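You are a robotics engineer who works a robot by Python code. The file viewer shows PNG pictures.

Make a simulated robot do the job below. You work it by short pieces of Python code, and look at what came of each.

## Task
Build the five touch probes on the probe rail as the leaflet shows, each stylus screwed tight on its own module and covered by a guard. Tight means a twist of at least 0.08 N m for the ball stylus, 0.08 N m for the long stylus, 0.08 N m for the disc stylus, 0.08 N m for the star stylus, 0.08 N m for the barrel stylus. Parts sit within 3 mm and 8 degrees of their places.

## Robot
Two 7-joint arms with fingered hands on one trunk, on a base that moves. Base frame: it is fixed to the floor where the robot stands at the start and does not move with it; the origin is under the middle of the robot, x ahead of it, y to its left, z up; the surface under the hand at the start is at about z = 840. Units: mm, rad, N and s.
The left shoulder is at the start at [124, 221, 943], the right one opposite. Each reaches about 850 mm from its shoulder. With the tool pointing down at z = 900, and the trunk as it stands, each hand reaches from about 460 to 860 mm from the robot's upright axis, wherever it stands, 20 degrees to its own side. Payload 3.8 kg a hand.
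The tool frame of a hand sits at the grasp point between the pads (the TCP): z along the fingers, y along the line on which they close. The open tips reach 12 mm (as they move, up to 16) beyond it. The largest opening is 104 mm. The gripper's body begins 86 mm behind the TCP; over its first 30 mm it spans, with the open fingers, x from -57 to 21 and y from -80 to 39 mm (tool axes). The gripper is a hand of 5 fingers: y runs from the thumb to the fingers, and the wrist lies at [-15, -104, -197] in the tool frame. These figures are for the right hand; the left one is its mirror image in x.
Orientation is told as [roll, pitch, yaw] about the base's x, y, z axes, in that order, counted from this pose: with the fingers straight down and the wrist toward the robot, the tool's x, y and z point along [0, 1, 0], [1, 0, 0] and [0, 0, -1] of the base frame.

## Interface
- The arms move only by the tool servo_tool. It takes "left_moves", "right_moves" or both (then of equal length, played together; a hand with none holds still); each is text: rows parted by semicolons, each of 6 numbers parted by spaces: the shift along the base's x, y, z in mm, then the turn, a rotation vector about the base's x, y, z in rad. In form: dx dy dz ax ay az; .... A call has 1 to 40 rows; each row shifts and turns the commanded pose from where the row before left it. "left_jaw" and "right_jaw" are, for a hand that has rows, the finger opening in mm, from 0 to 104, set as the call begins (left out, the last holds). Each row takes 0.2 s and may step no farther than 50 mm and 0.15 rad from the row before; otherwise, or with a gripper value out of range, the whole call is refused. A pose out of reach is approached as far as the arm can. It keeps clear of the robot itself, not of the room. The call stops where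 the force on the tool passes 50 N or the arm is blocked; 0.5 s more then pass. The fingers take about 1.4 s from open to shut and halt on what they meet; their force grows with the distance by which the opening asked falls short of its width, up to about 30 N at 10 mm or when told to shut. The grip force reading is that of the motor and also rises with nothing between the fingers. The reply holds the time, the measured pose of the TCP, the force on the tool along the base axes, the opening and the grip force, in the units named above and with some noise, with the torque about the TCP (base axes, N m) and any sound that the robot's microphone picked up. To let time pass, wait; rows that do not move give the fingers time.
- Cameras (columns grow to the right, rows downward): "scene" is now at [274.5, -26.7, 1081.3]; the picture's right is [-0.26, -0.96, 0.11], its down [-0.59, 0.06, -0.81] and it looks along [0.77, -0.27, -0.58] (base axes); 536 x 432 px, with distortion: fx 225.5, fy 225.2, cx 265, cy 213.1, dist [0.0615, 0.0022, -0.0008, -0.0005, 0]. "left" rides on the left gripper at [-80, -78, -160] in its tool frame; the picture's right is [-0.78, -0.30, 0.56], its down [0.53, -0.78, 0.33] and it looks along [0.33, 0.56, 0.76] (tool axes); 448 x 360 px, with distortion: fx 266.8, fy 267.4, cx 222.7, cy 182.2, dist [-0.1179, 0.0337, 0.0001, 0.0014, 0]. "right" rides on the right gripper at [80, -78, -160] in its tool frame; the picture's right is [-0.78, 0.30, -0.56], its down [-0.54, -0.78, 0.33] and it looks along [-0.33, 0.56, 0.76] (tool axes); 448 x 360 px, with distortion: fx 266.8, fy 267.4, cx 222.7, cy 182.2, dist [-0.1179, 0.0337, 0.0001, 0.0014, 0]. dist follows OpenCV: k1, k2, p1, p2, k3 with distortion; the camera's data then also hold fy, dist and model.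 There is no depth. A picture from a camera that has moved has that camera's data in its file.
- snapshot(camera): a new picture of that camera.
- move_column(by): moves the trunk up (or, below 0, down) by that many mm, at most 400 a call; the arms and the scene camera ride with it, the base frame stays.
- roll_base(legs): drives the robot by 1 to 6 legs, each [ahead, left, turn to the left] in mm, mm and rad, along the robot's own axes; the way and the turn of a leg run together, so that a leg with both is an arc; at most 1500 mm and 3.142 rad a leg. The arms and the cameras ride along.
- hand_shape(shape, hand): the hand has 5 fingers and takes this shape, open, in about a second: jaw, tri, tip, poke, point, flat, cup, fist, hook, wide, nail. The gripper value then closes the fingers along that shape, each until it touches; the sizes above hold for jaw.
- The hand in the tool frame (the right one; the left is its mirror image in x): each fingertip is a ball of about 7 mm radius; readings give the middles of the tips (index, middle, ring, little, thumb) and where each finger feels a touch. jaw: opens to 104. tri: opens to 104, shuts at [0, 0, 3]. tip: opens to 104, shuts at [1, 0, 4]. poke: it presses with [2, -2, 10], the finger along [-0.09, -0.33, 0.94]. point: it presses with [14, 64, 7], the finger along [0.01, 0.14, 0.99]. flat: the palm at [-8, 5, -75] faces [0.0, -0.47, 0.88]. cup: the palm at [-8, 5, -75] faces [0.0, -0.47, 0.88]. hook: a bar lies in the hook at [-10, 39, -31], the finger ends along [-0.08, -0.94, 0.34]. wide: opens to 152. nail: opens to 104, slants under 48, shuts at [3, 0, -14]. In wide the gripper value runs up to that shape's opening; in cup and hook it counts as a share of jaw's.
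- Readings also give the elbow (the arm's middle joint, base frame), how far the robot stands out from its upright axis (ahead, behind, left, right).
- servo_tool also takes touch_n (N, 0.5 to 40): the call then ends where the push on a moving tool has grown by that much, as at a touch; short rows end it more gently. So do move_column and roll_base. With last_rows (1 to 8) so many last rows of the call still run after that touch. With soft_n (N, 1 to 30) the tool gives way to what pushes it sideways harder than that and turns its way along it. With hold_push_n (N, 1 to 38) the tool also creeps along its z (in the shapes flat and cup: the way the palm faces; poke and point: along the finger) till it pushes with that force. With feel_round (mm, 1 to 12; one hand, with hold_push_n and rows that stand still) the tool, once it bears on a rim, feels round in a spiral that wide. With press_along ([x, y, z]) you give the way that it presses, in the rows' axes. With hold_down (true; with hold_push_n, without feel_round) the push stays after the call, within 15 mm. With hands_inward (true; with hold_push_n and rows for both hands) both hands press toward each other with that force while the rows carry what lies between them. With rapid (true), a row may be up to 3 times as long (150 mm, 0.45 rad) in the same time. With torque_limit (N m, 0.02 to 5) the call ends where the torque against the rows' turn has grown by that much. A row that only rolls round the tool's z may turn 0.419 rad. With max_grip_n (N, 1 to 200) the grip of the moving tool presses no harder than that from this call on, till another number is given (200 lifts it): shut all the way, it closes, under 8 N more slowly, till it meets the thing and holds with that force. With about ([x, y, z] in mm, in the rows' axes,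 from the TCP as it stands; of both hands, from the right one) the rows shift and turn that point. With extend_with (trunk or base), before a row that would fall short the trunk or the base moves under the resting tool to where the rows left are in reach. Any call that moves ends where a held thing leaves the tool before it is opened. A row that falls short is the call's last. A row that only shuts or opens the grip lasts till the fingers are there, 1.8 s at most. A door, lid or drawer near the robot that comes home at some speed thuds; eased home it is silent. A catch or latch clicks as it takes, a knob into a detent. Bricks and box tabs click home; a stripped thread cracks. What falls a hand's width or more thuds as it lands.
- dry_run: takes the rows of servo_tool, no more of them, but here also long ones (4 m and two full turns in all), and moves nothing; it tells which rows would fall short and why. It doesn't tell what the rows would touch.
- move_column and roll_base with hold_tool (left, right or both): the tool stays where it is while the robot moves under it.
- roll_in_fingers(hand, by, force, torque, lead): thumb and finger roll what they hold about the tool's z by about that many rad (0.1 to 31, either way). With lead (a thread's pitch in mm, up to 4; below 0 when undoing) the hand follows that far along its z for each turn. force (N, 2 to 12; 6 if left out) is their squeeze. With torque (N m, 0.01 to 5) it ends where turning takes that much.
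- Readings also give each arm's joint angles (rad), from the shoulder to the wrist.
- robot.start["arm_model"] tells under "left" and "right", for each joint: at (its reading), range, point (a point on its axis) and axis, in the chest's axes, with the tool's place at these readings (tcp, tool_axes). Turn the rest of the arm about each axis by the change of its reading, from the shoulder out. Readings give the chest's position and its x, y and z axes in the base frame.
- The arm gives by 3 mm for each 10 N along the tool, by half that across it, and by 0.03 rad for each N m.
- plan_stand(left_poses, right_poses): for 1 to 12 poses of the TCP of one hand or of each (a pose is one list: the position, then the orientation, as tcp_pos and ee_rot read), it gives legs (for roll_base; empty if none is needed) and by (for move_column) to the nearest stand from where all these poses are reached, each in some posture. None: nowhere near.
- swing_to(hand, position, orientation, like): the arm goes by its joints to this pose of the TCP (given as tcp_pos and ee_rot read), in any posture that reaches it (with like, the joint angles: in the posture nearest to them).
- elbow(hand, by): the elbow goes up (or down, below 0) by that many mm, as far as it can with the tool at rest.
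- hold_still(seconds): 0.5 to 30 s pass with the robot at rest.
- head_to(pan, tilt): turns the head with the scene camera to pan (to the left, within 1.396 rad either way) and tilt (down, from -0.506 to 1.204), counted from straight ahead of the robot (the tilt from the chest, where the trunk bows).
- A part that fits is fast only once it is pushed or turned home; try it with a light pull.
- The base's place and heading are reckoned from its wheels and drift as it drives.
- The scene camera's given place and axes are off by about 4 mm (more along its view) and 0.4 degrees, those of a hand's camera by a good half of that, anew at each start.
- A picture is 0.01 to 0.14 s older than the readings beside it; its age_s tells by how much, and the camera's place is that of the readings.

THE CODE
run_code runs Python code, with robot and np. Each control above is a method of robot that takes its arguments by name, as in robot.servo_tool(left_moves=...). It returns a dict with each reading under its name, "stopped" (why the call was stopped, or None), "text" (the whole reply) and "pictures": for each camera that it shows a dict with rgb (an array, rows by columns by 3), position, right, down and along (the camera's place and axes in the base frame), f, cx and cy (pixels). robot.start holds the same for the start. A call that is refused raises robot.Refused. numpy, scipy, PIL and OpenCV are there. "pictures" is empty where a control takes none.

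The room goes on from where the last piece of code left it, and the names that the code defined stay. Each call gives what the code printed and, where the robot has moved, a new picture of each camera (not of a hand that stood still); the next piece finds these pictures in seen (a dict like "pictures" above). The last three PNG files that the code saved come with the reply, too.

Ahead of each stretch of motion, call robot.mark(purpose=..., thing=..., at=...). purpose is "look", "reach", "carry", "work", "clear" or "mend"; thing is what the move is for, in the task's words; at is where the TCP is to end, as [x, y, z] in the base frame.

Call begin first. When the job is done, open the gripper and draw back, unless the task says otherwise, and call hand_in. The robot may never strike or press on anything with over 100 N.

Request:
begin()

```text
The code runs in /workdir/runs/start0.
time: 0.0
left_tcp_pos: [596.0, 121.1, 1095.2]
left_ee_rot: [-0.001, 0.0, 0.0]
left_ft_force: [-0.3, 0.1, 0.6]
left_ft_torque: [-0.03, 0.01, 0.01]
left_finger_gap: 103.7
left_grasp_force: 0.0
left_shape: jaw
left_fingertips: [[-6.3, 58.0, 3.4], [11.3, 59.0, 4.2], [28.1, 59.3, 0.4], [43.0, 57.2, -19.0], [0.0, -58.9, 2.1]]
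left_joint angles: [2.309, 0.44, -0.897, 1.393, 1.148, -2.011, 0.757]
left_elbow: [379.7, 324.8, 1047.9]
right_tcp_pos: [443.5, -399.8, 1113.1]
right_ee_rot: [0.0, 0.001, -0.002]
right_ft_force: [1.2, 1.6, -0.3]
right_ft_torque: [0.02, 0.01, 0.0]
right_finger_gap: 103.8
right_grasp_force: 0.0
right_shape: jaw
right_fingertips: [[6.5, 58.2, 3.0], [-10.7, 58.4, 3.2], [-27.5, 58.7, 0.2], [-43.1, 57.2, -18.5], [0.2, -59.4, 2.0]]
right_joint angles: [2.766, 1.292, -1.255, 1.641, 1.644, -2.011, 0.37]
right_elbow: [192.3, -492.5, 1028.2]
trunk travel left (down, up): [-55.0, 401.0]
robot x, y, heading: [-6.0, 1.7, 0.003]
stands out: [672.0, 328.0, 404.0, 558.0]
chest position: [88.3, -0.7, 960.0]
chest axes: [[0.9138, 0.0, -0.4061], [0.0, 1.0, 0.0001], [0.4061, -0.0001, 0.9138]]
head pan, tilt: [-0.284, 0.22]
at 0 s; pictures: scene, right, left
```

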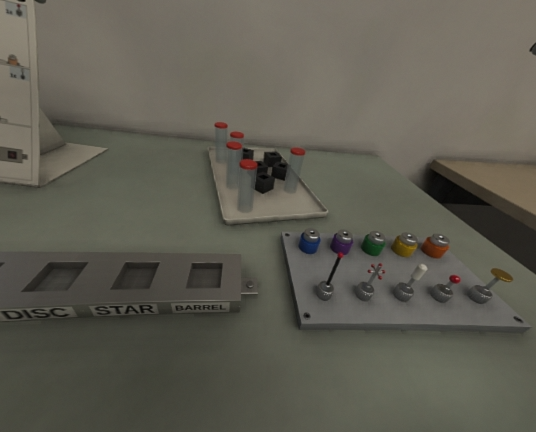

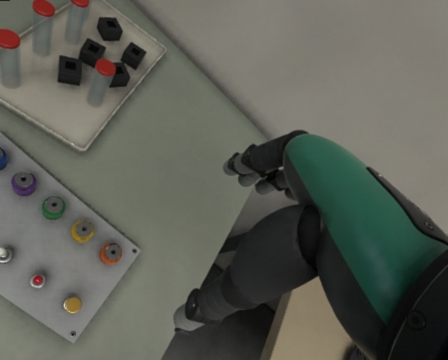

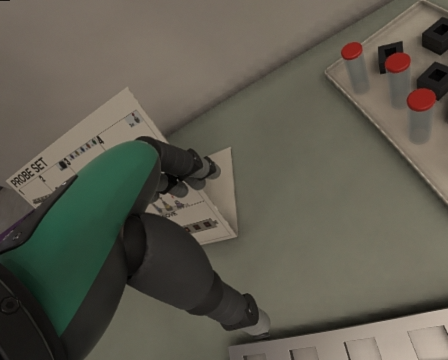

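```python
import cv2, os
from PIL import Image
print(robot.start.keys())
print(robot.start['text'] if 'text' in robot.start else '')
for k,v in robot.start['pictures'].items():
    print(k,{a:(b if a!='rgb' else b.shape) for a,b in v.items()})
print(robot.start['arm_model'])
print([x for x in dir(robot) if not x.startswith('_')])
def save(img,name,s=1,box=None):
    if box is not None:
        img=img[box[1]:box[3],box[0]:box[2]]
    if s!=1: img=cv2.resize(img,None,fx=s,fy=s,interpolation=cv2.INTER_CUBIC)
    Image.fromarray(img).save(name)
P=robot.start['pictures']
save(P['scene']['rgb'],'s.png',3)
save(P['left']['rgb'],'l.png',3)
save(P['right']['rgb'],'r.png',3)
```

```text
dict_keys(['stopped', 'text', 'time', 'left_tcp_pos', 'left_ee_rot', 'left_ft_force', 'left_ft_torque', 'left_finger_gap', 'left_grasp_force', 'left_shape', 'left_fingertips', 'left_joint angles', 'left_elbow', 'right_tcp_pos', 'right_ee_rot', 'right_ft_force', 'right_ft_torque', 'right_finger_gap', 'right_grasp_force', 'right_shape', 'right_fingertips', 'right_joint angles', 'right_elbow', 'trunk travel left (down, up)', 'robot x, y, heading', 'stands out', 'chest position', 'chest axes', 'head pan, tilt', 'pictures', 'arm_model'])
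time: 0.0
left_tcp_pos: [596.0, 121.1, 1095.2]
left_ee_rot: [-0.001, 0.0, 0.0]
left_ft_force: [-0.3, 0.1, 0.6]
left_ft_torque: [-0.03, 0.01, 0.01]
left_finger_gap: 103.7
left_grasp_force: 0.0
left_shape: jaw
left_fingertips: [[-6.3, 58.0, 3.4], [11.3, 59.0, 4.2], [28.1, 59.3, 0.4], [43.0, 57.2, -19.0], [0.0, -58.9, 2.1]]
left_joint angles: [2.309, 0.44, -0.897, 1.393, 1.148, -2.011, 0.757]
left_elbow: [379.7, 324.8, 1047.9]
right_tcp_pos: [443.5, -399.8, 1113.1]
right_ee_rot: [0.0, 0.001, -0.002]
right_ft_force: [1.2, 1.6, -0.3]
right_ft_torque: [0.02, 0.01, 0.0]
right_finger_gap: 103.8
right_grasp_force: 0.0
right_shape: jaw
right_fingertips: [[6.5, 58.2, 3.0], [-10.7, 58.4, 3.2], [-27.5, 58.7, 0.2], [-43.1, 57.2, -18.5], [0.2, -59.4, 2.0]]
right_joint angles: [2.766, 1.292, -1.255, 1.641, 1.644, -2.011, 0.37]
right_elbow: [192.3, -492.5, 1028.2]
trunk travel left (down, up): [-55.0, 401.0]
robot x, y, heading: [-6.0, 1.7, 0.003]
stands out: [672.0, 328.0, 404.0, 558.0]
chest position: [88.3, -0.7, 960.0]
chest axes: [[0.9138, 0.0, -0.4061], [0.0, 1.0, 0.0001], [0.4061, -0.0001, 0.9138]]
head pan, tilt: [-0.284, 0.22]
scene {'position': array([ 274.5,  -26.7, 1081.3]), 'right': array([-0.2572, -0.9596,  0.1142]), 'down': array([-0.587 ,  0.0612, -0.8072]), 'along': array([ 0.7676, -0.2747, -0.5791]), 'f': 225.5, 'cx': 265.0, 'cy': 213.1, 'fy': 225.2, 'dist': array([ 0.0615,  0.0022, -0.0008, -0.0005,  0.    ]), 'model': 'radial', 'age_s': 0.034, 'rgb': (432, 536, 3)}
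right {'position': array([ 365.4, -319.3, 1274.1]), 'right': array([ 0.2978, -0.7761,  0.5559]), 'down': array([-0.777 , -0.5354, -0.3311]), 'along': array([ 0.5545, -0.3334, -0.7625]), 'f': 266.8, 'cx': 222.7, 'cy': 182.2, 'fy': 267.4, 'dist': array([-1.179e-01,  3.370e-02,  1.000e-04,  1.400e-03,  0.000e+00]), 'model': 'radial', 'age_s': 0.016, 'rgb': (360, 448, 3)}
left {'position': array([ 520.9,   40.1, 1254.7]), 'right': array([-0.2949, -0.7768, -0.5565]), 'down': array([-0.7776,  0.5335, -0.3326]), 'along': array([ 0.5552,  0.3347, -0.7614]), 'f': 266.8, 'cx': 222.7, 'cy': 182.2, 'fy': 267.4, 'dist': array([-1.179e-01,  3.370e-02,  1.000e-04,  1.400e-03,  0.000e+00]), 'model': 'radial', 'age_s': 0.021, 'rgb': (360, 448, 3)}
{'left': {'at': [2.30837, 0.4393, -0.8978, 1.39347, 1.14878, -2.0101, 0.75712], 'range': [[-1.15192, 2.96706], [-0.40143, 2.56563], [-2.56563, 2.56563], [0.03491, 2.51327], [-2.86234, 2.86234], [-2.00713, 2.00713], [-3.00197, 3.00197]], 'point': [[39.6, 152.1, 0.1], [39.6, 221.2, 0.1], [98.2, 258.4, 53.5], [230.0, 324.4, 198.2], [244.9, 275.3, 294.4], [233.2, 136.7, 468.7], [281.3, 136.7, 442.0]], 'axis': [[0.0, -1.0, 0.0001], [-0.6728, 0.0001, 0.7399], [-0.6696, -0.4254, -0.6088], [0.7222, -0.5641, -0.4002], [0.0524, 0.6216, -0.7816], [-0.3334, -0.7269, -0.6004], [-0.8742, 0.0, 0.4855]], 'slides': [False, False, False, False, False, False, False], 'tcp': [408.7, 121.7, 330.8], 'tool_axes': [[0.0, 1.0, -0.0001], [0.9139, 0.0, 0.406], [0.406, -0.0001, -0.9139]]}, 'right': {'at': [2.76635, 1.29119, -1.25437, 1.64009, 1.64393, -2.0101, 0.37071], 'range': [[-1.15192, 2.96706], [-0.40143, 2.56563], [-2.56563, 2.56563], [0.03491, 2.51327], [-2.86234, 2.86234], [-2.00713, 2.00713], [-3.00197, 3.00197]], 'point': [[39.6, -152.0, 0.1], [39.5, -221.0, 0.1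], [48.4, -305.2, 22.6], [70.4, -494.0, 103.7], [77.4, -487.3, 212.3], [85.9, -414.1, 422.8], [133.9, -414.1, 396.1]], 'axis': [[0.0, -1.0, 0.0001], [0.9305, 0.0, -0.3662], [0.101, -0.9612, 0.2568], [-0.9939, -0.0858, 0.0697], [0.0379, 0.3282, 0.9439], [0.1762, -0.9319, 0.317], [0.8742, 0.0001, -0.4856]], 'slides': [False, False, False, False, False, False, False], 'tcp': [261.4, -399.1, 284.9], 'tool_axes': [[-0.0003, 1.0, -0.0003], [0.9139, 0.0004, 0.4059], [0.4059, -0.0002, -0.9139]]}}
['Refused', 'start']
at 0 s; pictures: s.png, l.png, r.png
```

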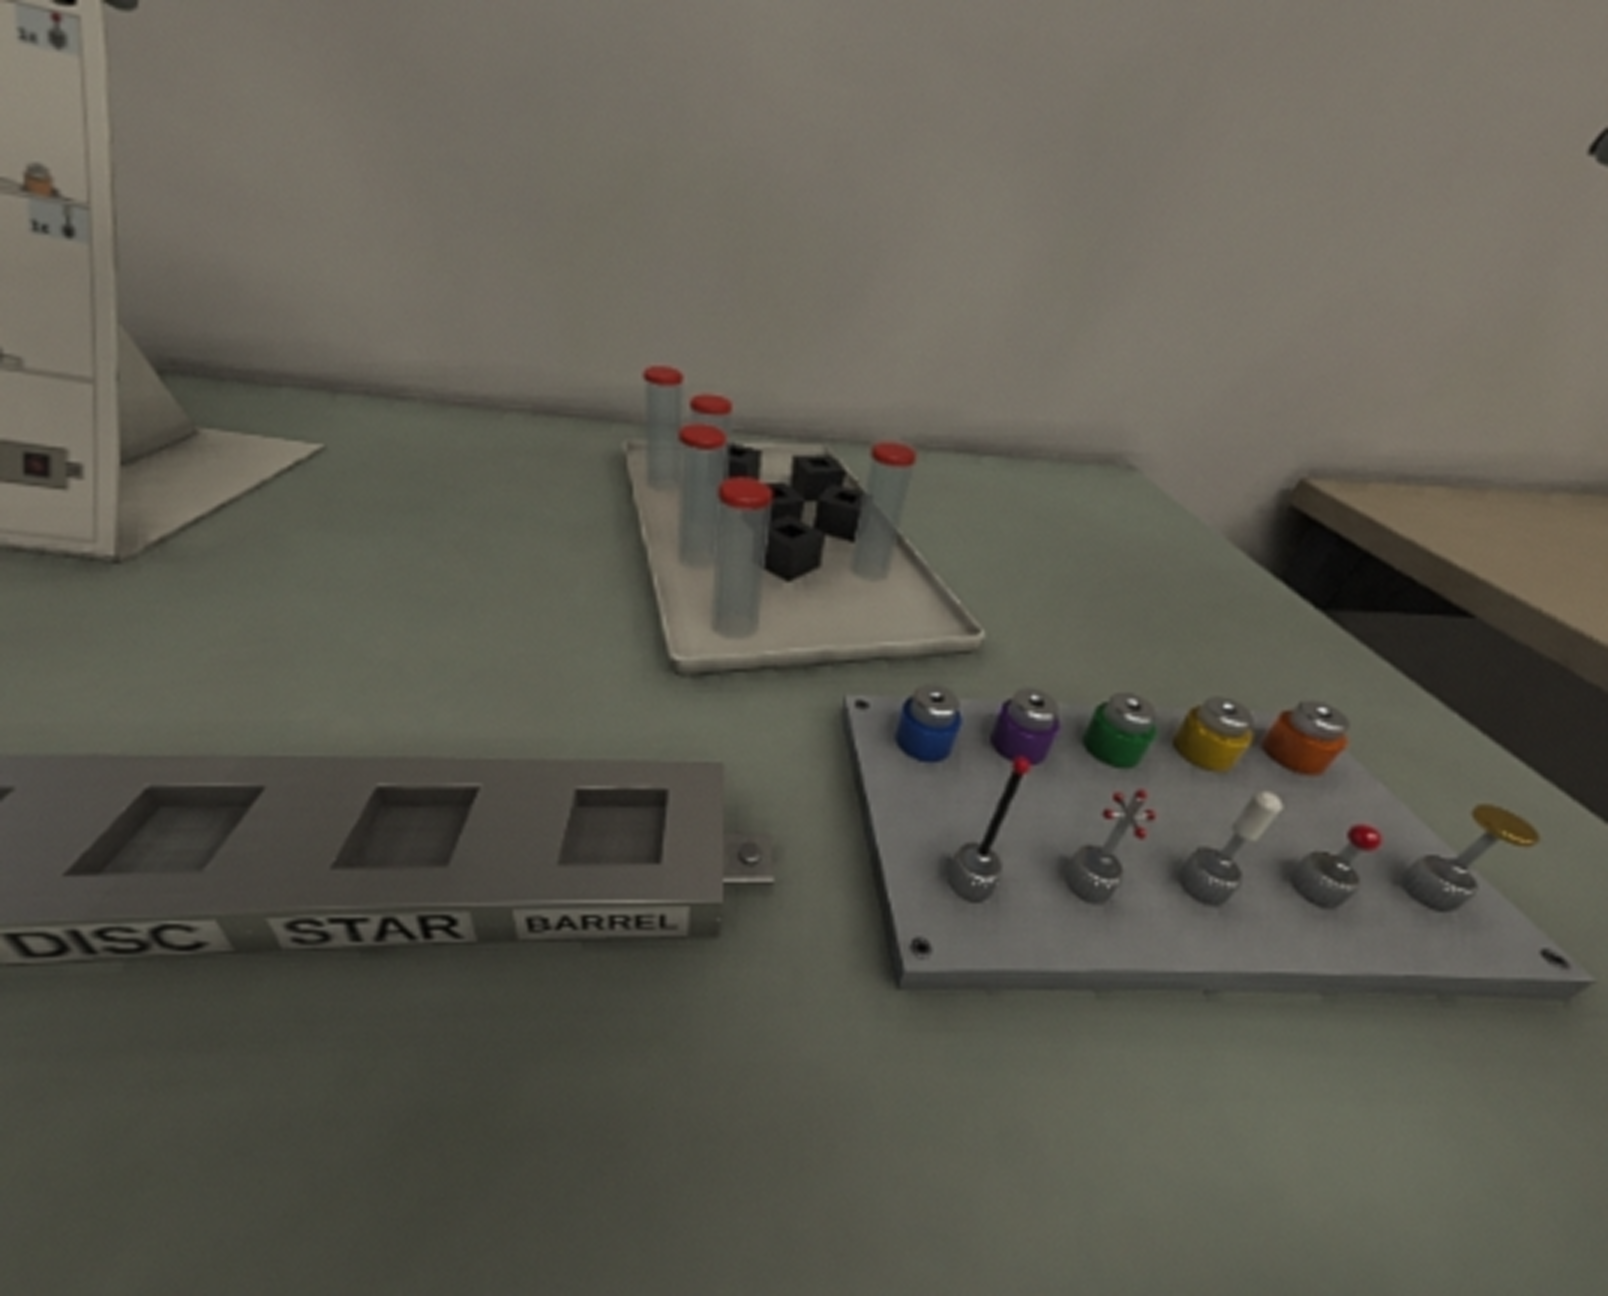

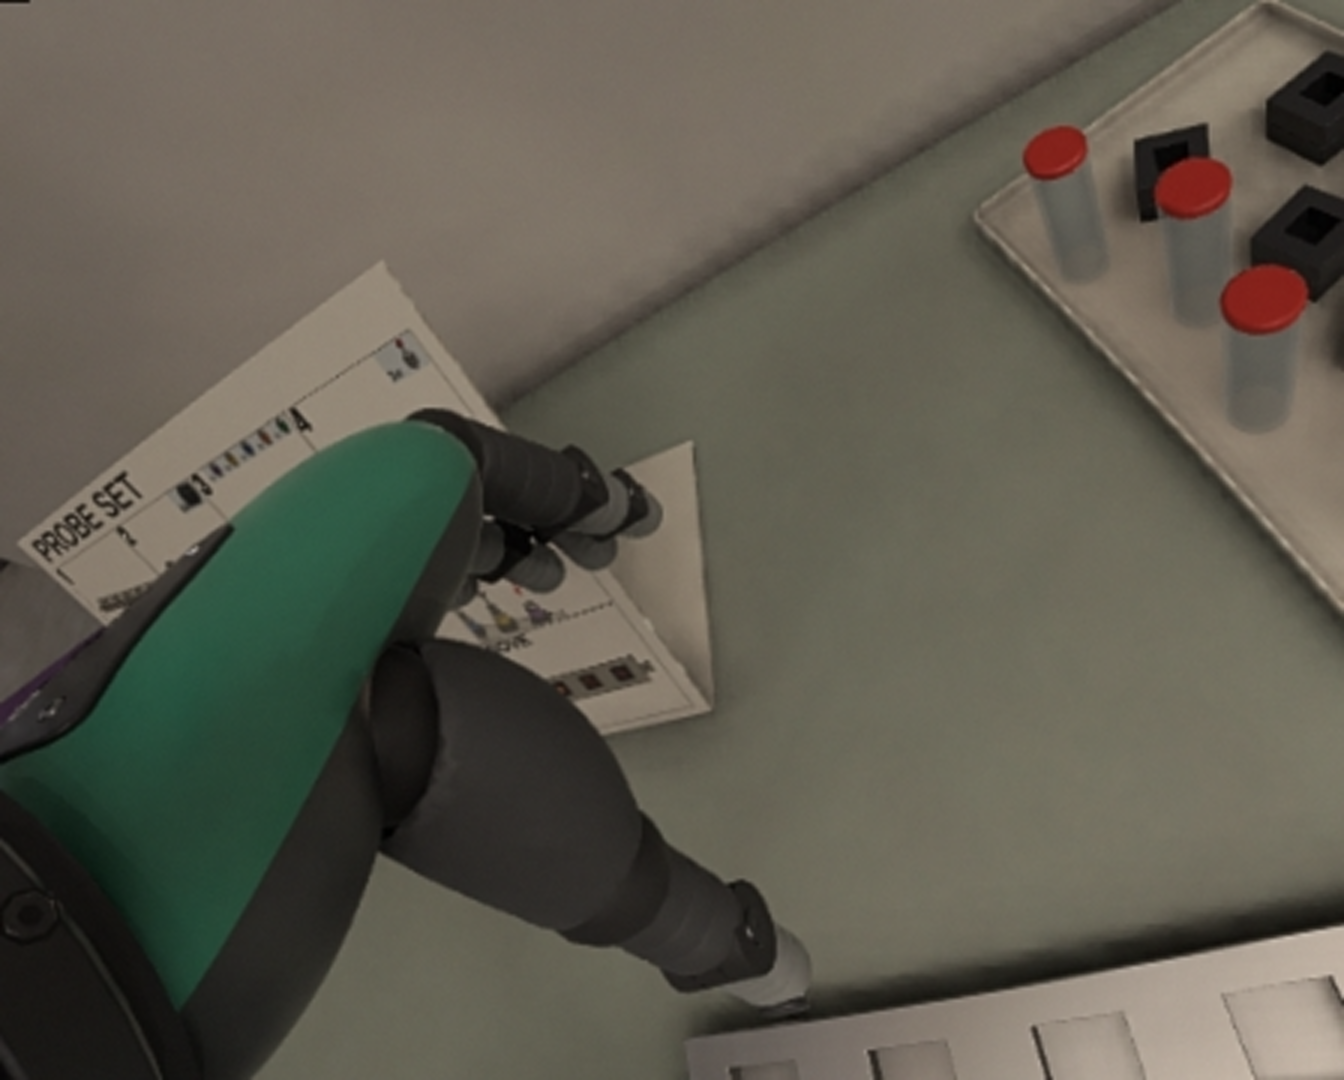

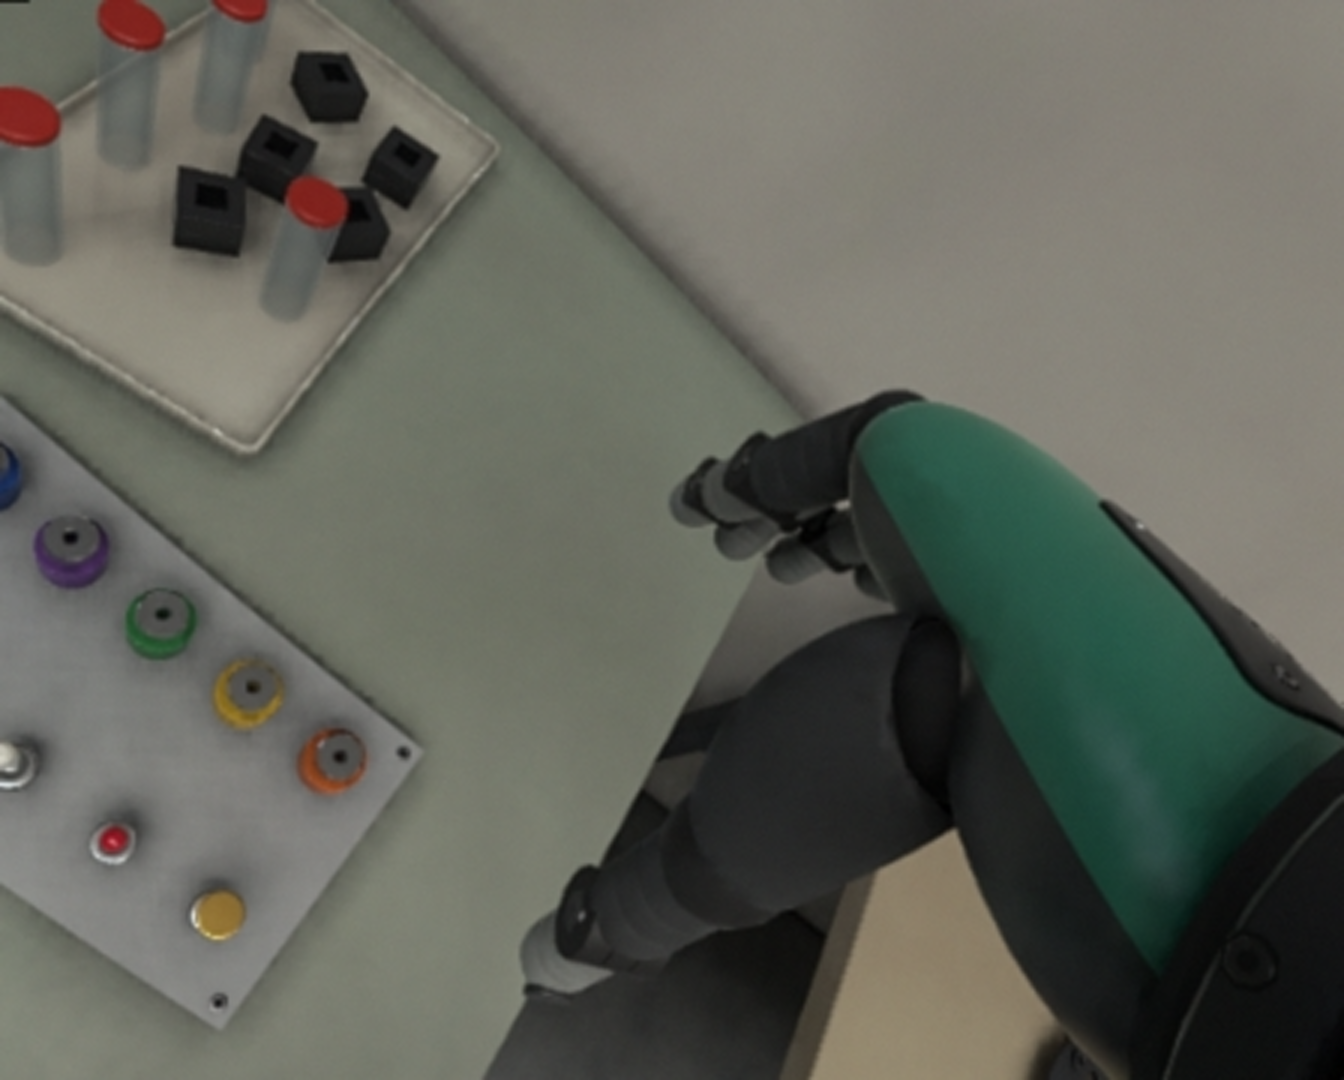

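```python
def Kof(c): return np.array([[c['f'],0,c['cx']],[0,c.get('fy',c['f']),c['cy']],[0,0,1.]])
def Rof(c): return np.array([c['right'],c['down'],c['along']])
def ray(c,u,v):
    p=cv2.undistortPointsIter(np.array([[[u,v]]],float),Kof(c),np.array(c['dist'],float),None,None,(cv2.TERM_CRITERIA_COUNT|cv2.TERM_CRITERIA_EPS,50,1e-9))[0,0]
    d=Rof(c).T@np.array([p[0],p[1],1.]); return d/np.linalg.norm(d)
def onz(c,u,v,z):
    d=ray(c,u,v); t=(z-c['position'][2])/d[2]; return c['position']+t*d
def proj(c,X):
    X=np.atleast_2d(np.array(X,float)); Y=(X-c['position'])@Rof(c).T
    return cv2.projectPoints(Y,np.zeros(3),np.zeros(3),Kof(c),np.array(c['dist'],float))[0][:,0]
def tri(obs):
    A=np.zeros((3,3));b=np.zeros(3)
    for c,u,v in obs:
        d=ray(c,u,v);M=np.eye(3)-np.outer(d,d);A+=M;b+=M@c['position']
    X=np.linalg.solve(A,b)
    return X,[np.round(proj(c,X)[0]-[u,v],1) for c,u,v in obs]
np.set_printoptions(precision=2,suppress=True,linewidth=150)
S0,L0,R0=P['scene'],P['left'],P['right']
print(onz(S0,38,185,840), onz(L0,237,236,840))
print(tri([(S0,38,185),(L0,237,236)]))
robot.mark(purpose='look',thing='leaflet',at=[596,121,1095])
r=robot.head_to(pan=0.55,tilt=-0.05)
print(r['text'])
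S1=robot.snapshot(camera='scene')['pictures']['scene']
save(S1['rgb'],'s.png',3)
```

```text
[714.19 229.48 840.  ] [705.46 233.67 840.  ]
(array([703.87, 227.41, 845.78]), [array([-3.3, -0. ]), array([ 1.4, -1.4])])
time: 1.6
left_tcp_pos: [596.0, 121.1, 1095.2]
left_ee_rot: [-0.001, 0.0, 0.0]
left_ft_force: [-0.2, -0.1, 0.3]
left_ft_torque: [0.0, 0.0, 0.01]
left_finger_gap: 103.7
left_grasp_force: 0.2
left_shape: jaw
left_fingertips: [[-6.3, 58.0, 3.4], [11.3, 59.0, 4.2], [28.1, 59.3, 0.4], [43.0, 57.2, -19.0], [0.0, -58.9, 2.1]]
left_joint angles: [2.309, 0.44, -0.897, 1.393, 1.148, -2.011, 0.757]
left_elbow: [379.7, 324.8, 1047.9]
right_tcp_pos: [443.5, -399.8, 1113.1]
right_ee_rot: [0.0, 0.001, -0.002]
right_ft_force: [0.2, -0.2, 0.7]
right_ft_torque: [-0.03, -0.01, -0.01]
right_finger_gap: 103.8
right_grasp_force: 0.0
right_shape: jaw
right_fingertips: [[6.5, 58.2, 3.0], [-10.7, 58.4, 3.2], [-27.5, 58.7, 0.2], [-43.1, 57.2, -18.5], [0.2, -59.4, 2.0]]
right_joint angles: [2.766, 1.292, -1.255, 1.641, 1.644, -2.011, 0.37]
right_elbow: [192.3, -492.5, 1028.2]
trunk travel left (down, up): [-55.0, 401.0]
robot x, y, heading: [-6.0, 1.7, 0.003]
stands out: [672.0, 328.0, 404.0, 558.0]
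chest position: [88.3, -0.7, 960.0]
chest axes: [[0.9138, 0.0, -0.4061], [0.0, 1.0, 0.0001], [0.4061, -0.0001, 0.9138]]
head pan, tilt: [0.55, -0.051]
at 2 s; pictures: scene, s.png
```

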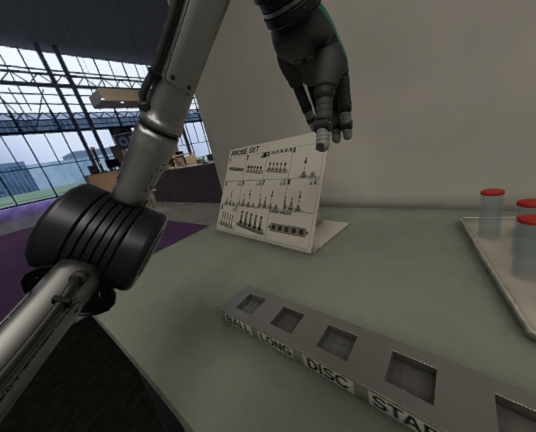

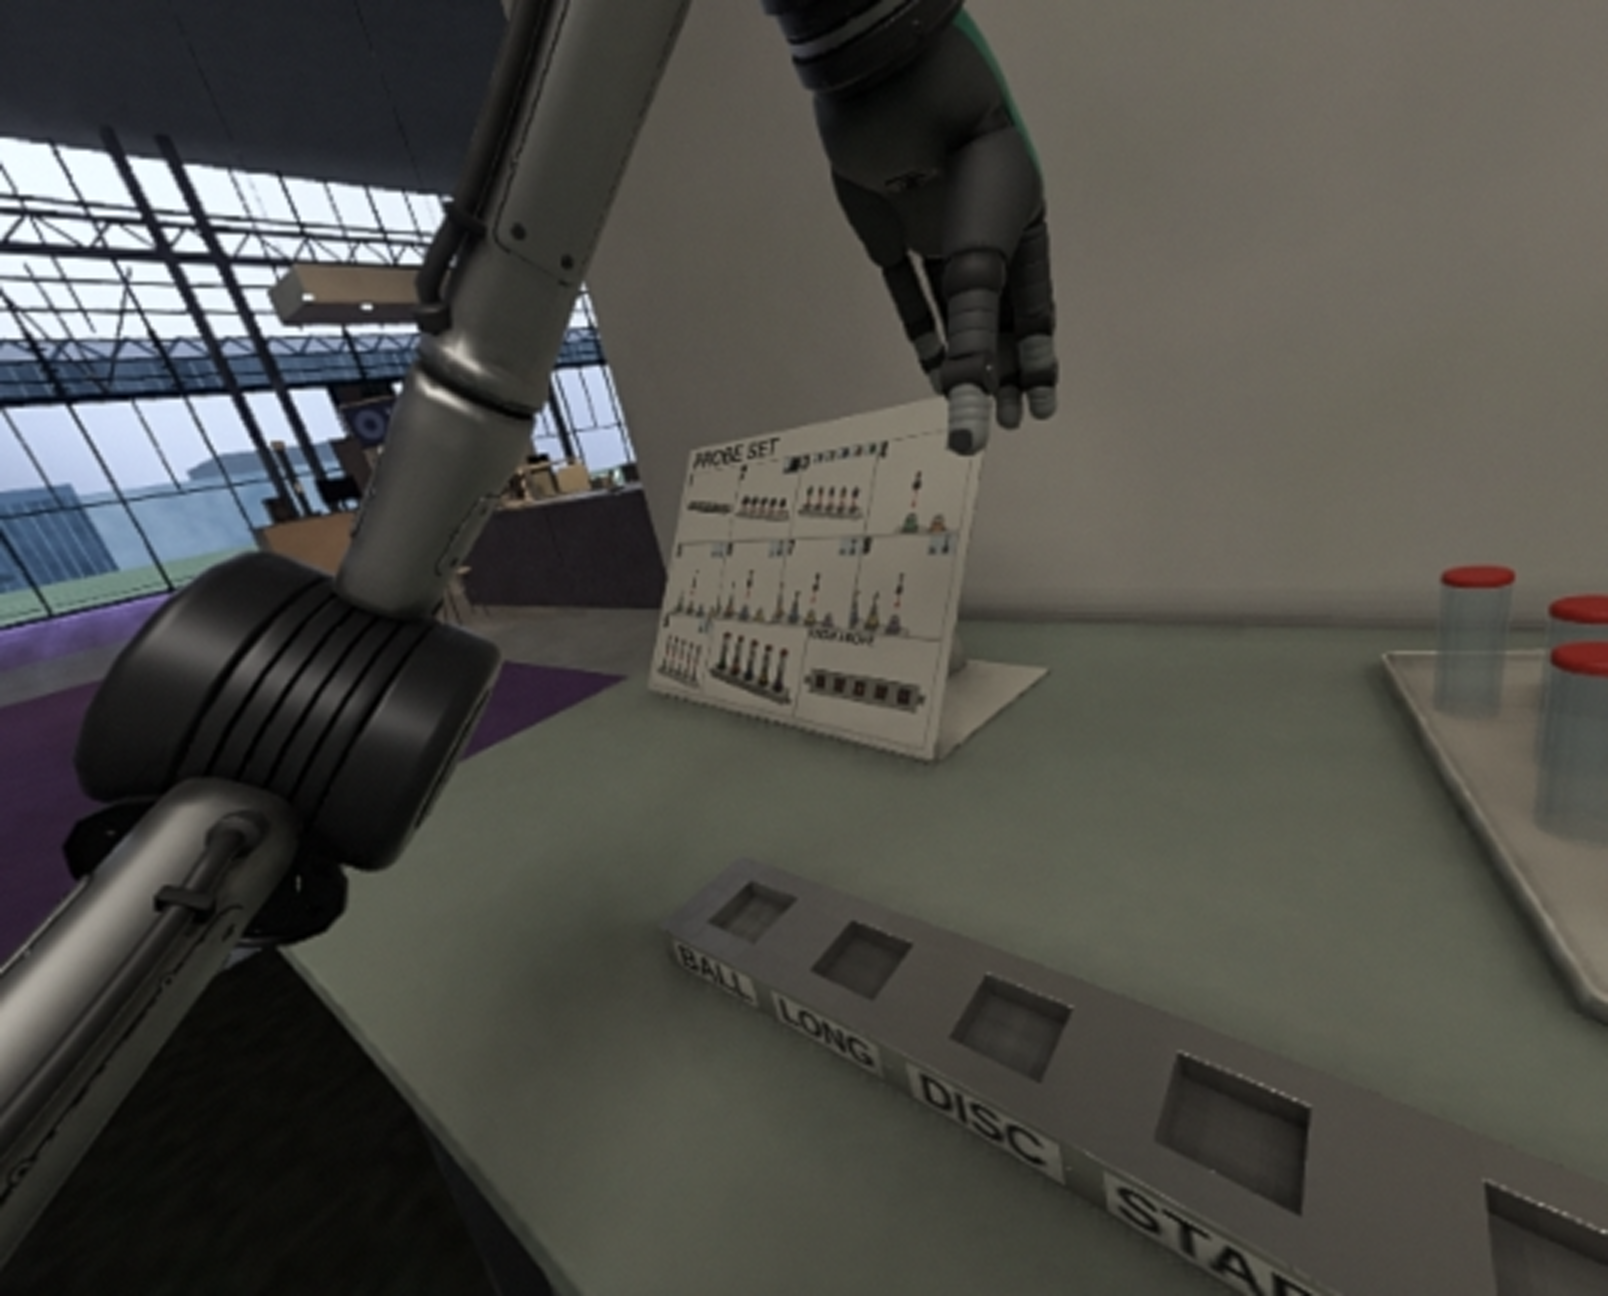

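```python
def avg(cam,n=6):
    cs=[robot.snapshot(camera=cam)['pictures'][cam] for i in range(n)]
    c=dict(cs[-1]); c['rgb']=np.clip(np.mean([x['rgb'].astype(float) for x in cs],0)+.5,0,255).astype(np.uint8)
    return c
S1=avg('scene',8)
def bright(img,g=None):
    f=img.astype(float); m=np.percentile(f,99.5) if g is None else 255/g
    return np.clip(f*255/m,0,255).astype(np.uint8)
save(bright(S1['rgb'][125:260,205:340]),'s.png',10)
print(S1['position'],S1['right'],S1['along'])
print(onz(S1,311.5,253,840),onz(S1,216,230,840))
print(tri([(S1,311.5,253),(S0,38,185.5),(L0,237,236.5)]))
print(tri([(S1,230,149),(L0,6,181)]))
```

```text
[ 271.8   46.8 1109.9] [ 0.48 -0.85 -0.21] [ 0.8   0.52 -0.3 ]
[714.96 233.47 840.  ] [830.42 638.31 840.  ]
(array([703.1 , 227.83, 846.12]), [array([0.3, 0.4]), array([-4. , -0.5]), array([ 1.3, -1.4])])
(array([ 961.  ,  584.2 , 1107.82]), [array([-0.3, -0.3]), array([ 0.7, -0.2])])
at 2 s; pictures: s.png
```

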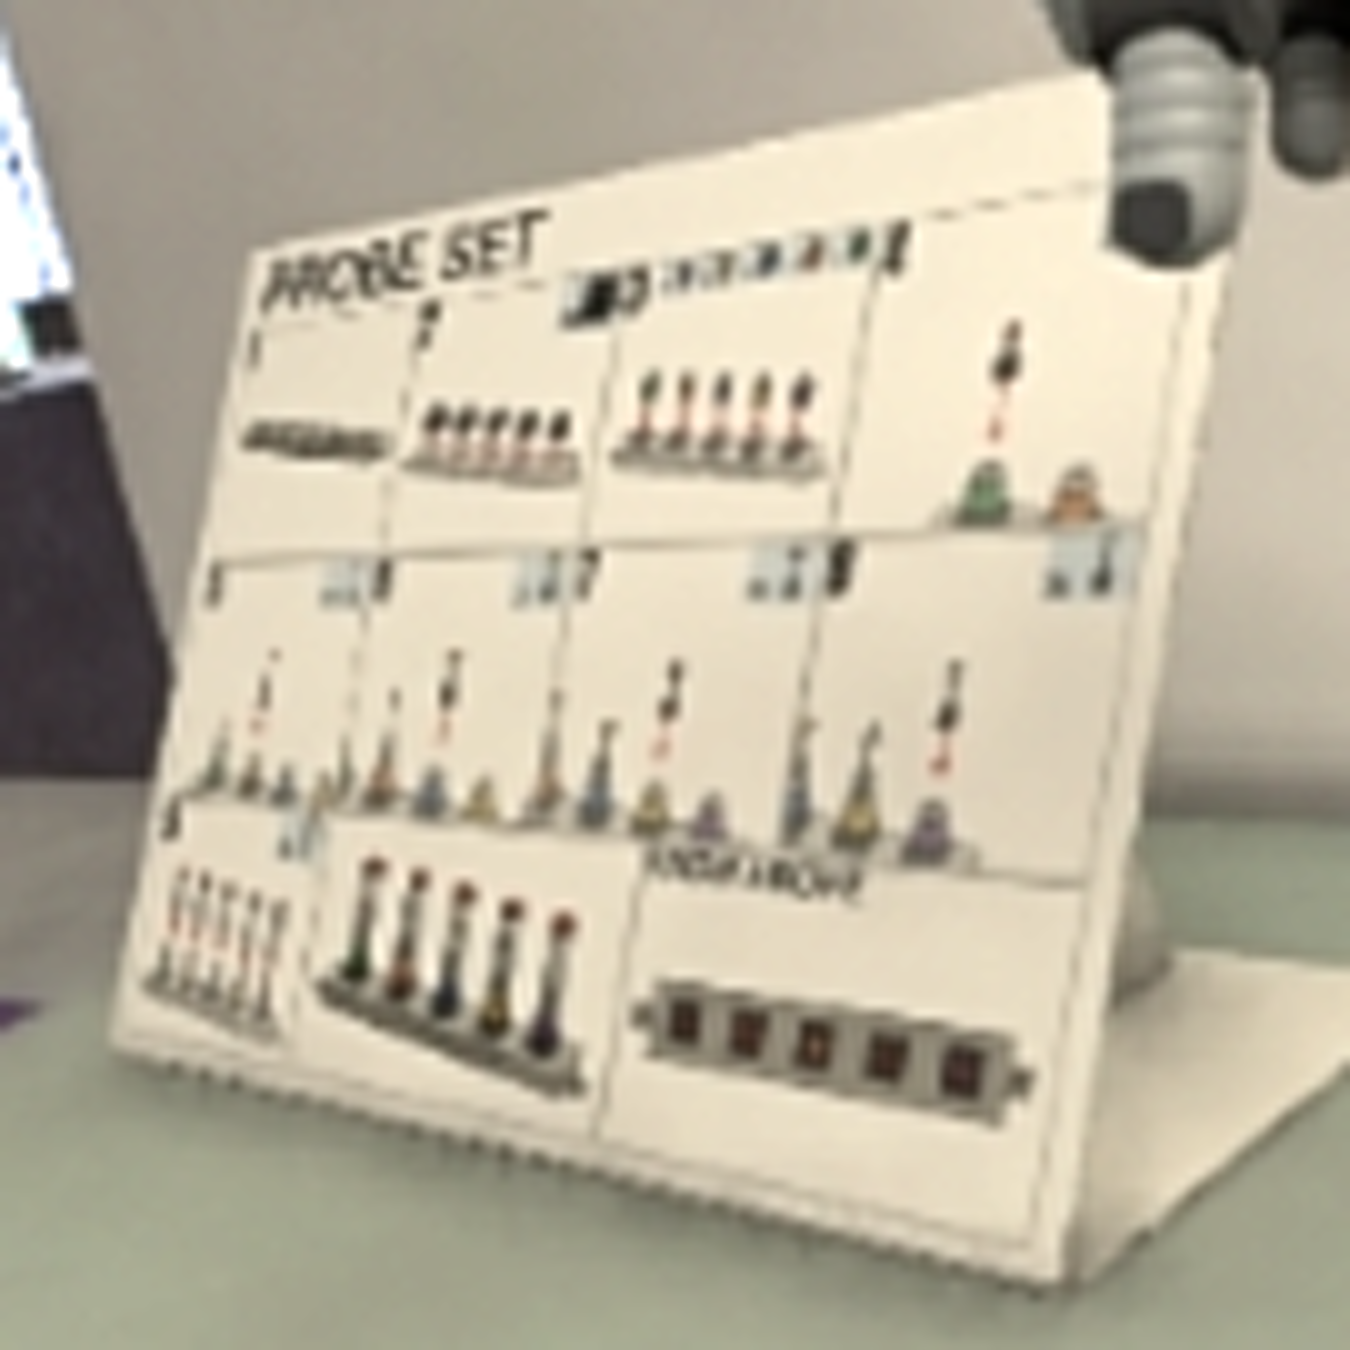

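```python
robot.mark(purpose='look',thing='probe rail and parts',at=[443,-400,1113])
r=robot.head_to(pan=-0.2,tilt=0.2)
S2=avg('scene',10); L1=avg('left',10); R1=avg('right',10)
def crop(c,box,s,name,grid=10,gain=None,pts=None,gamma=1.0):
    img=c['rgb'] if isinstance(c,dict) else c
    x0,y0,x1,y1=[int(round(b)) for b in box]
    x0=max(x0,0);y0=max(y0,0);x1=min(x1,img.shape[1]);y1=min(y1,img.shape[0])
    im=img[y0:y1,x0:x1].astype(float)
    m=np.percentile(im,99.7) if gain is None else 255/gain
    im=(np.clip(im/m,0,1)**gamma*255).astype(np.uint8)
    im=cv2.resize(im,None,fx=s,fy=s,interpolation=cv2.INTER_CUBIC)
    im=np.ascontiguousarray(im)
    T=lambda u,v:(int(round((u-x0+.5)*s-.5)),int(round((v-y0+.5)*s-.5)))
    if grid:
        for u in range((x0//grid+1)*grid,x1,grid):
            cv2.line(im,(T(u,0)[0],0),(T(u,0)[0],8),(255,255,0),1); cv2.putText(im,str(u),(T(u,0)[0]-12,20),0,0.4,(255,255,0),1)
        for v in range((y0//grid+1)*grid,y1,grid):
            cv2.line(im,(0,T(0,v)[1]),(8,T(0,v)[1]),(255,255,0),1); cv2.putText(im,str(v),(10,T(0,v)[1]+4),0,0.4,(255,255,0),1)
    if pts is not None:
        for p in pts:
            p=np.array(p)
            if p.ndim==1: cv2.circle(im,T(*p),2,(0,255,255),-1)
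            else:
                cv2.polylines(im,[np.array([T(*q) for q in p],np.int32)],False,(0,255,0),1,cv2.LINE_AA)
    if name: Image.fromarray(im).save(name)
    return im
crop(S2,(200,105,360,245),9,'a.png',gamma=0.7)
crop(R1,(0,0,175,160),8,'b.png',gamma=0.7)
crop(S2,(285,215,536,345),6,'c.png',gamma=0.8)
```

```text
at 3 s; pictures: scene, a.png, b.png, c.png
```

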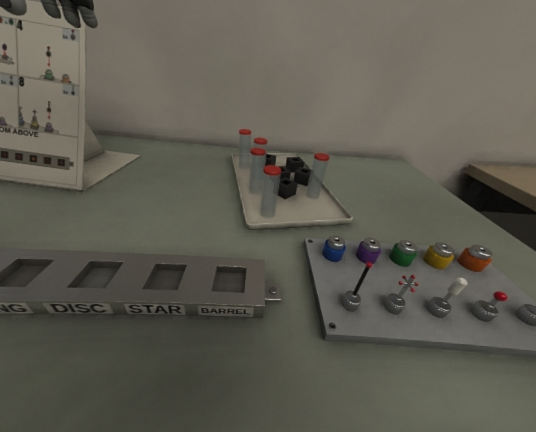

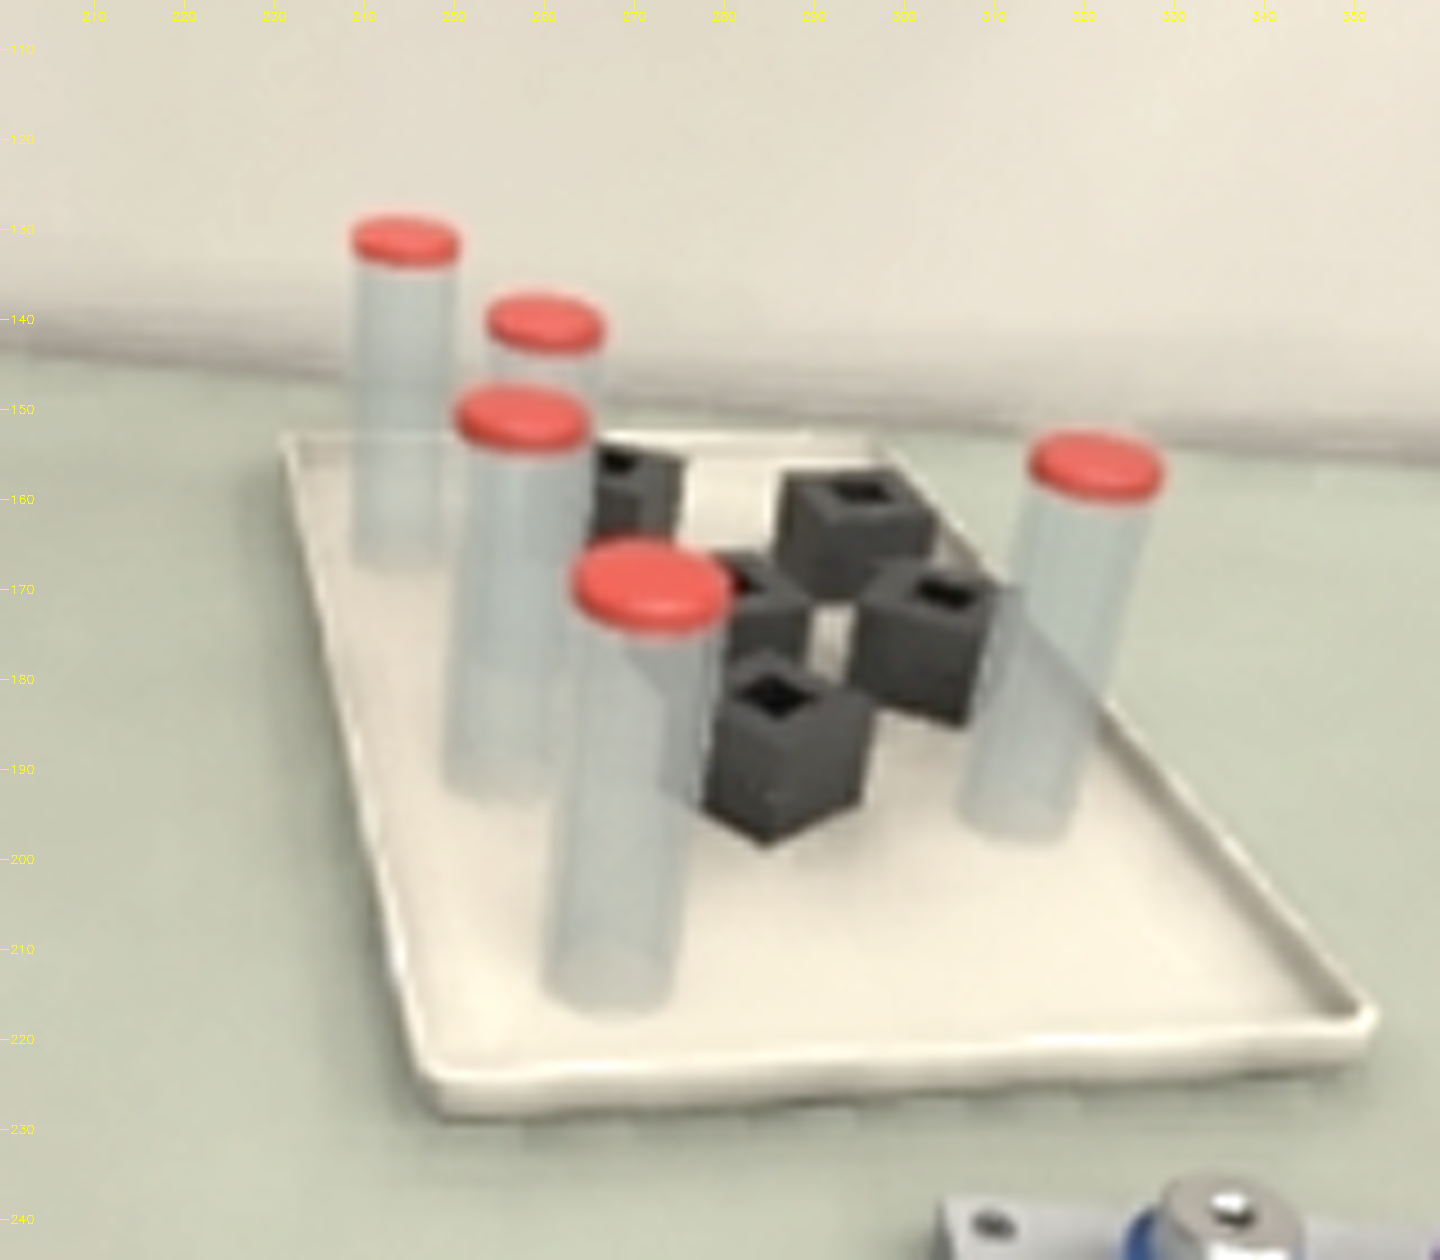

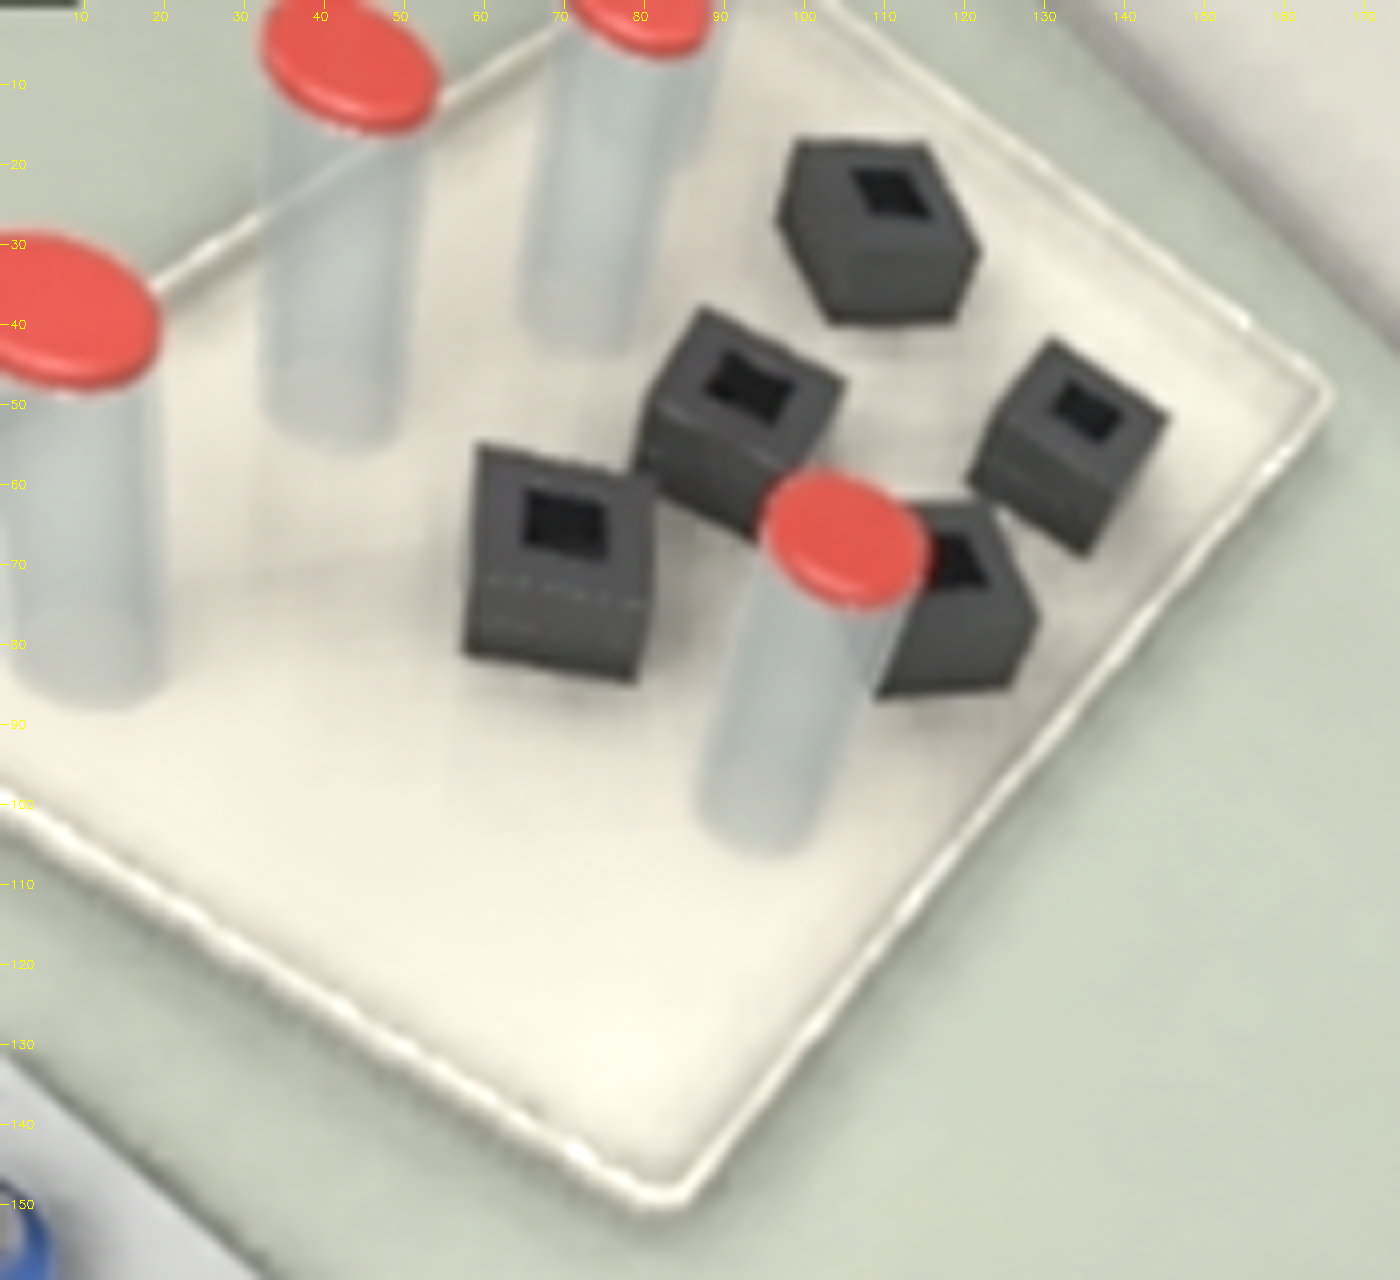

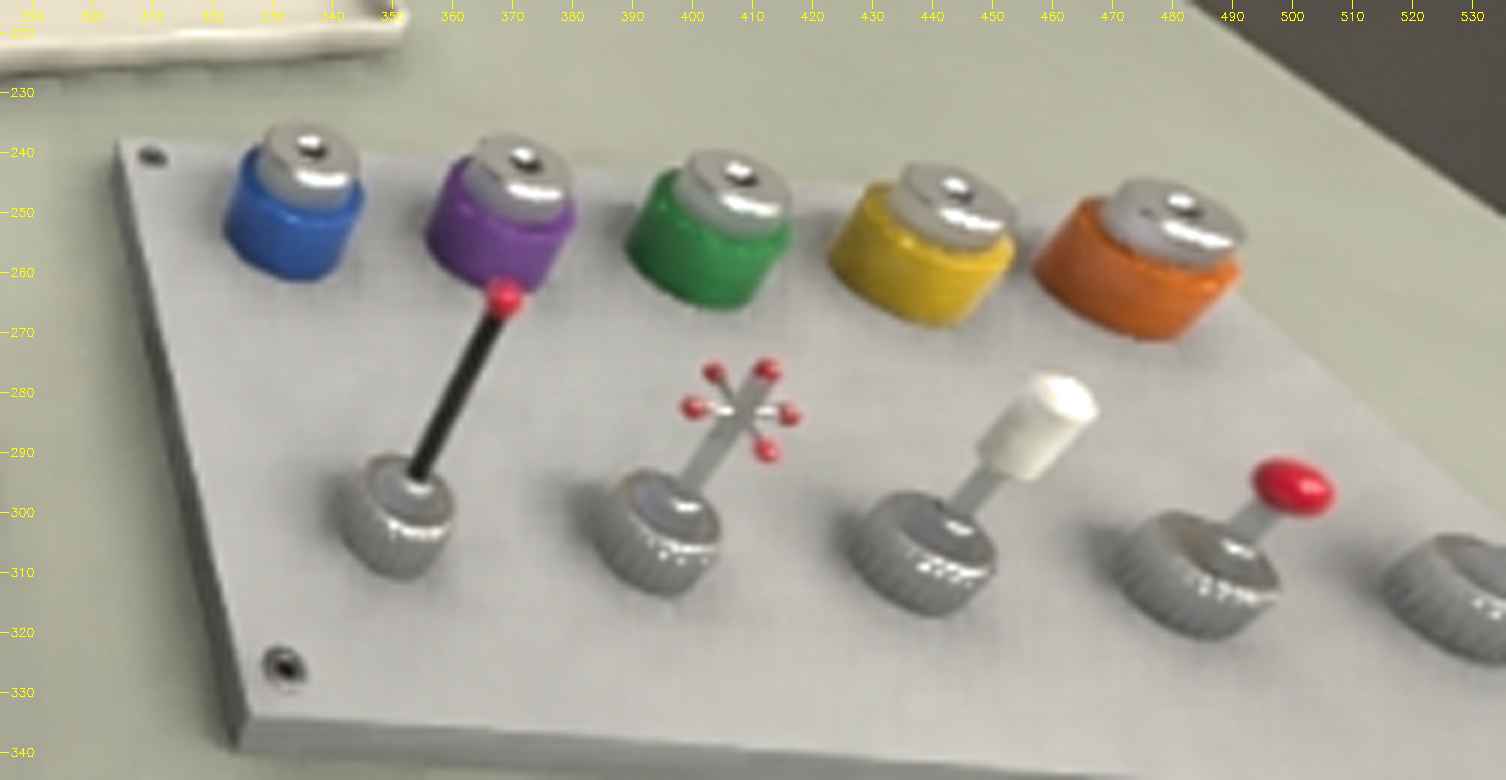

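```python
crop(L1,(315,0,448,160),9,'a.png',gamma=0.7)
crop(R1,(0,125,150,350),6,'b.png',gamma=0.8)
crop(S2,(0,235,295,330),5.4,'c.png',gamma=0.8)
```

```text
at 3 s; pictures: a.png, b.png, c.png
```

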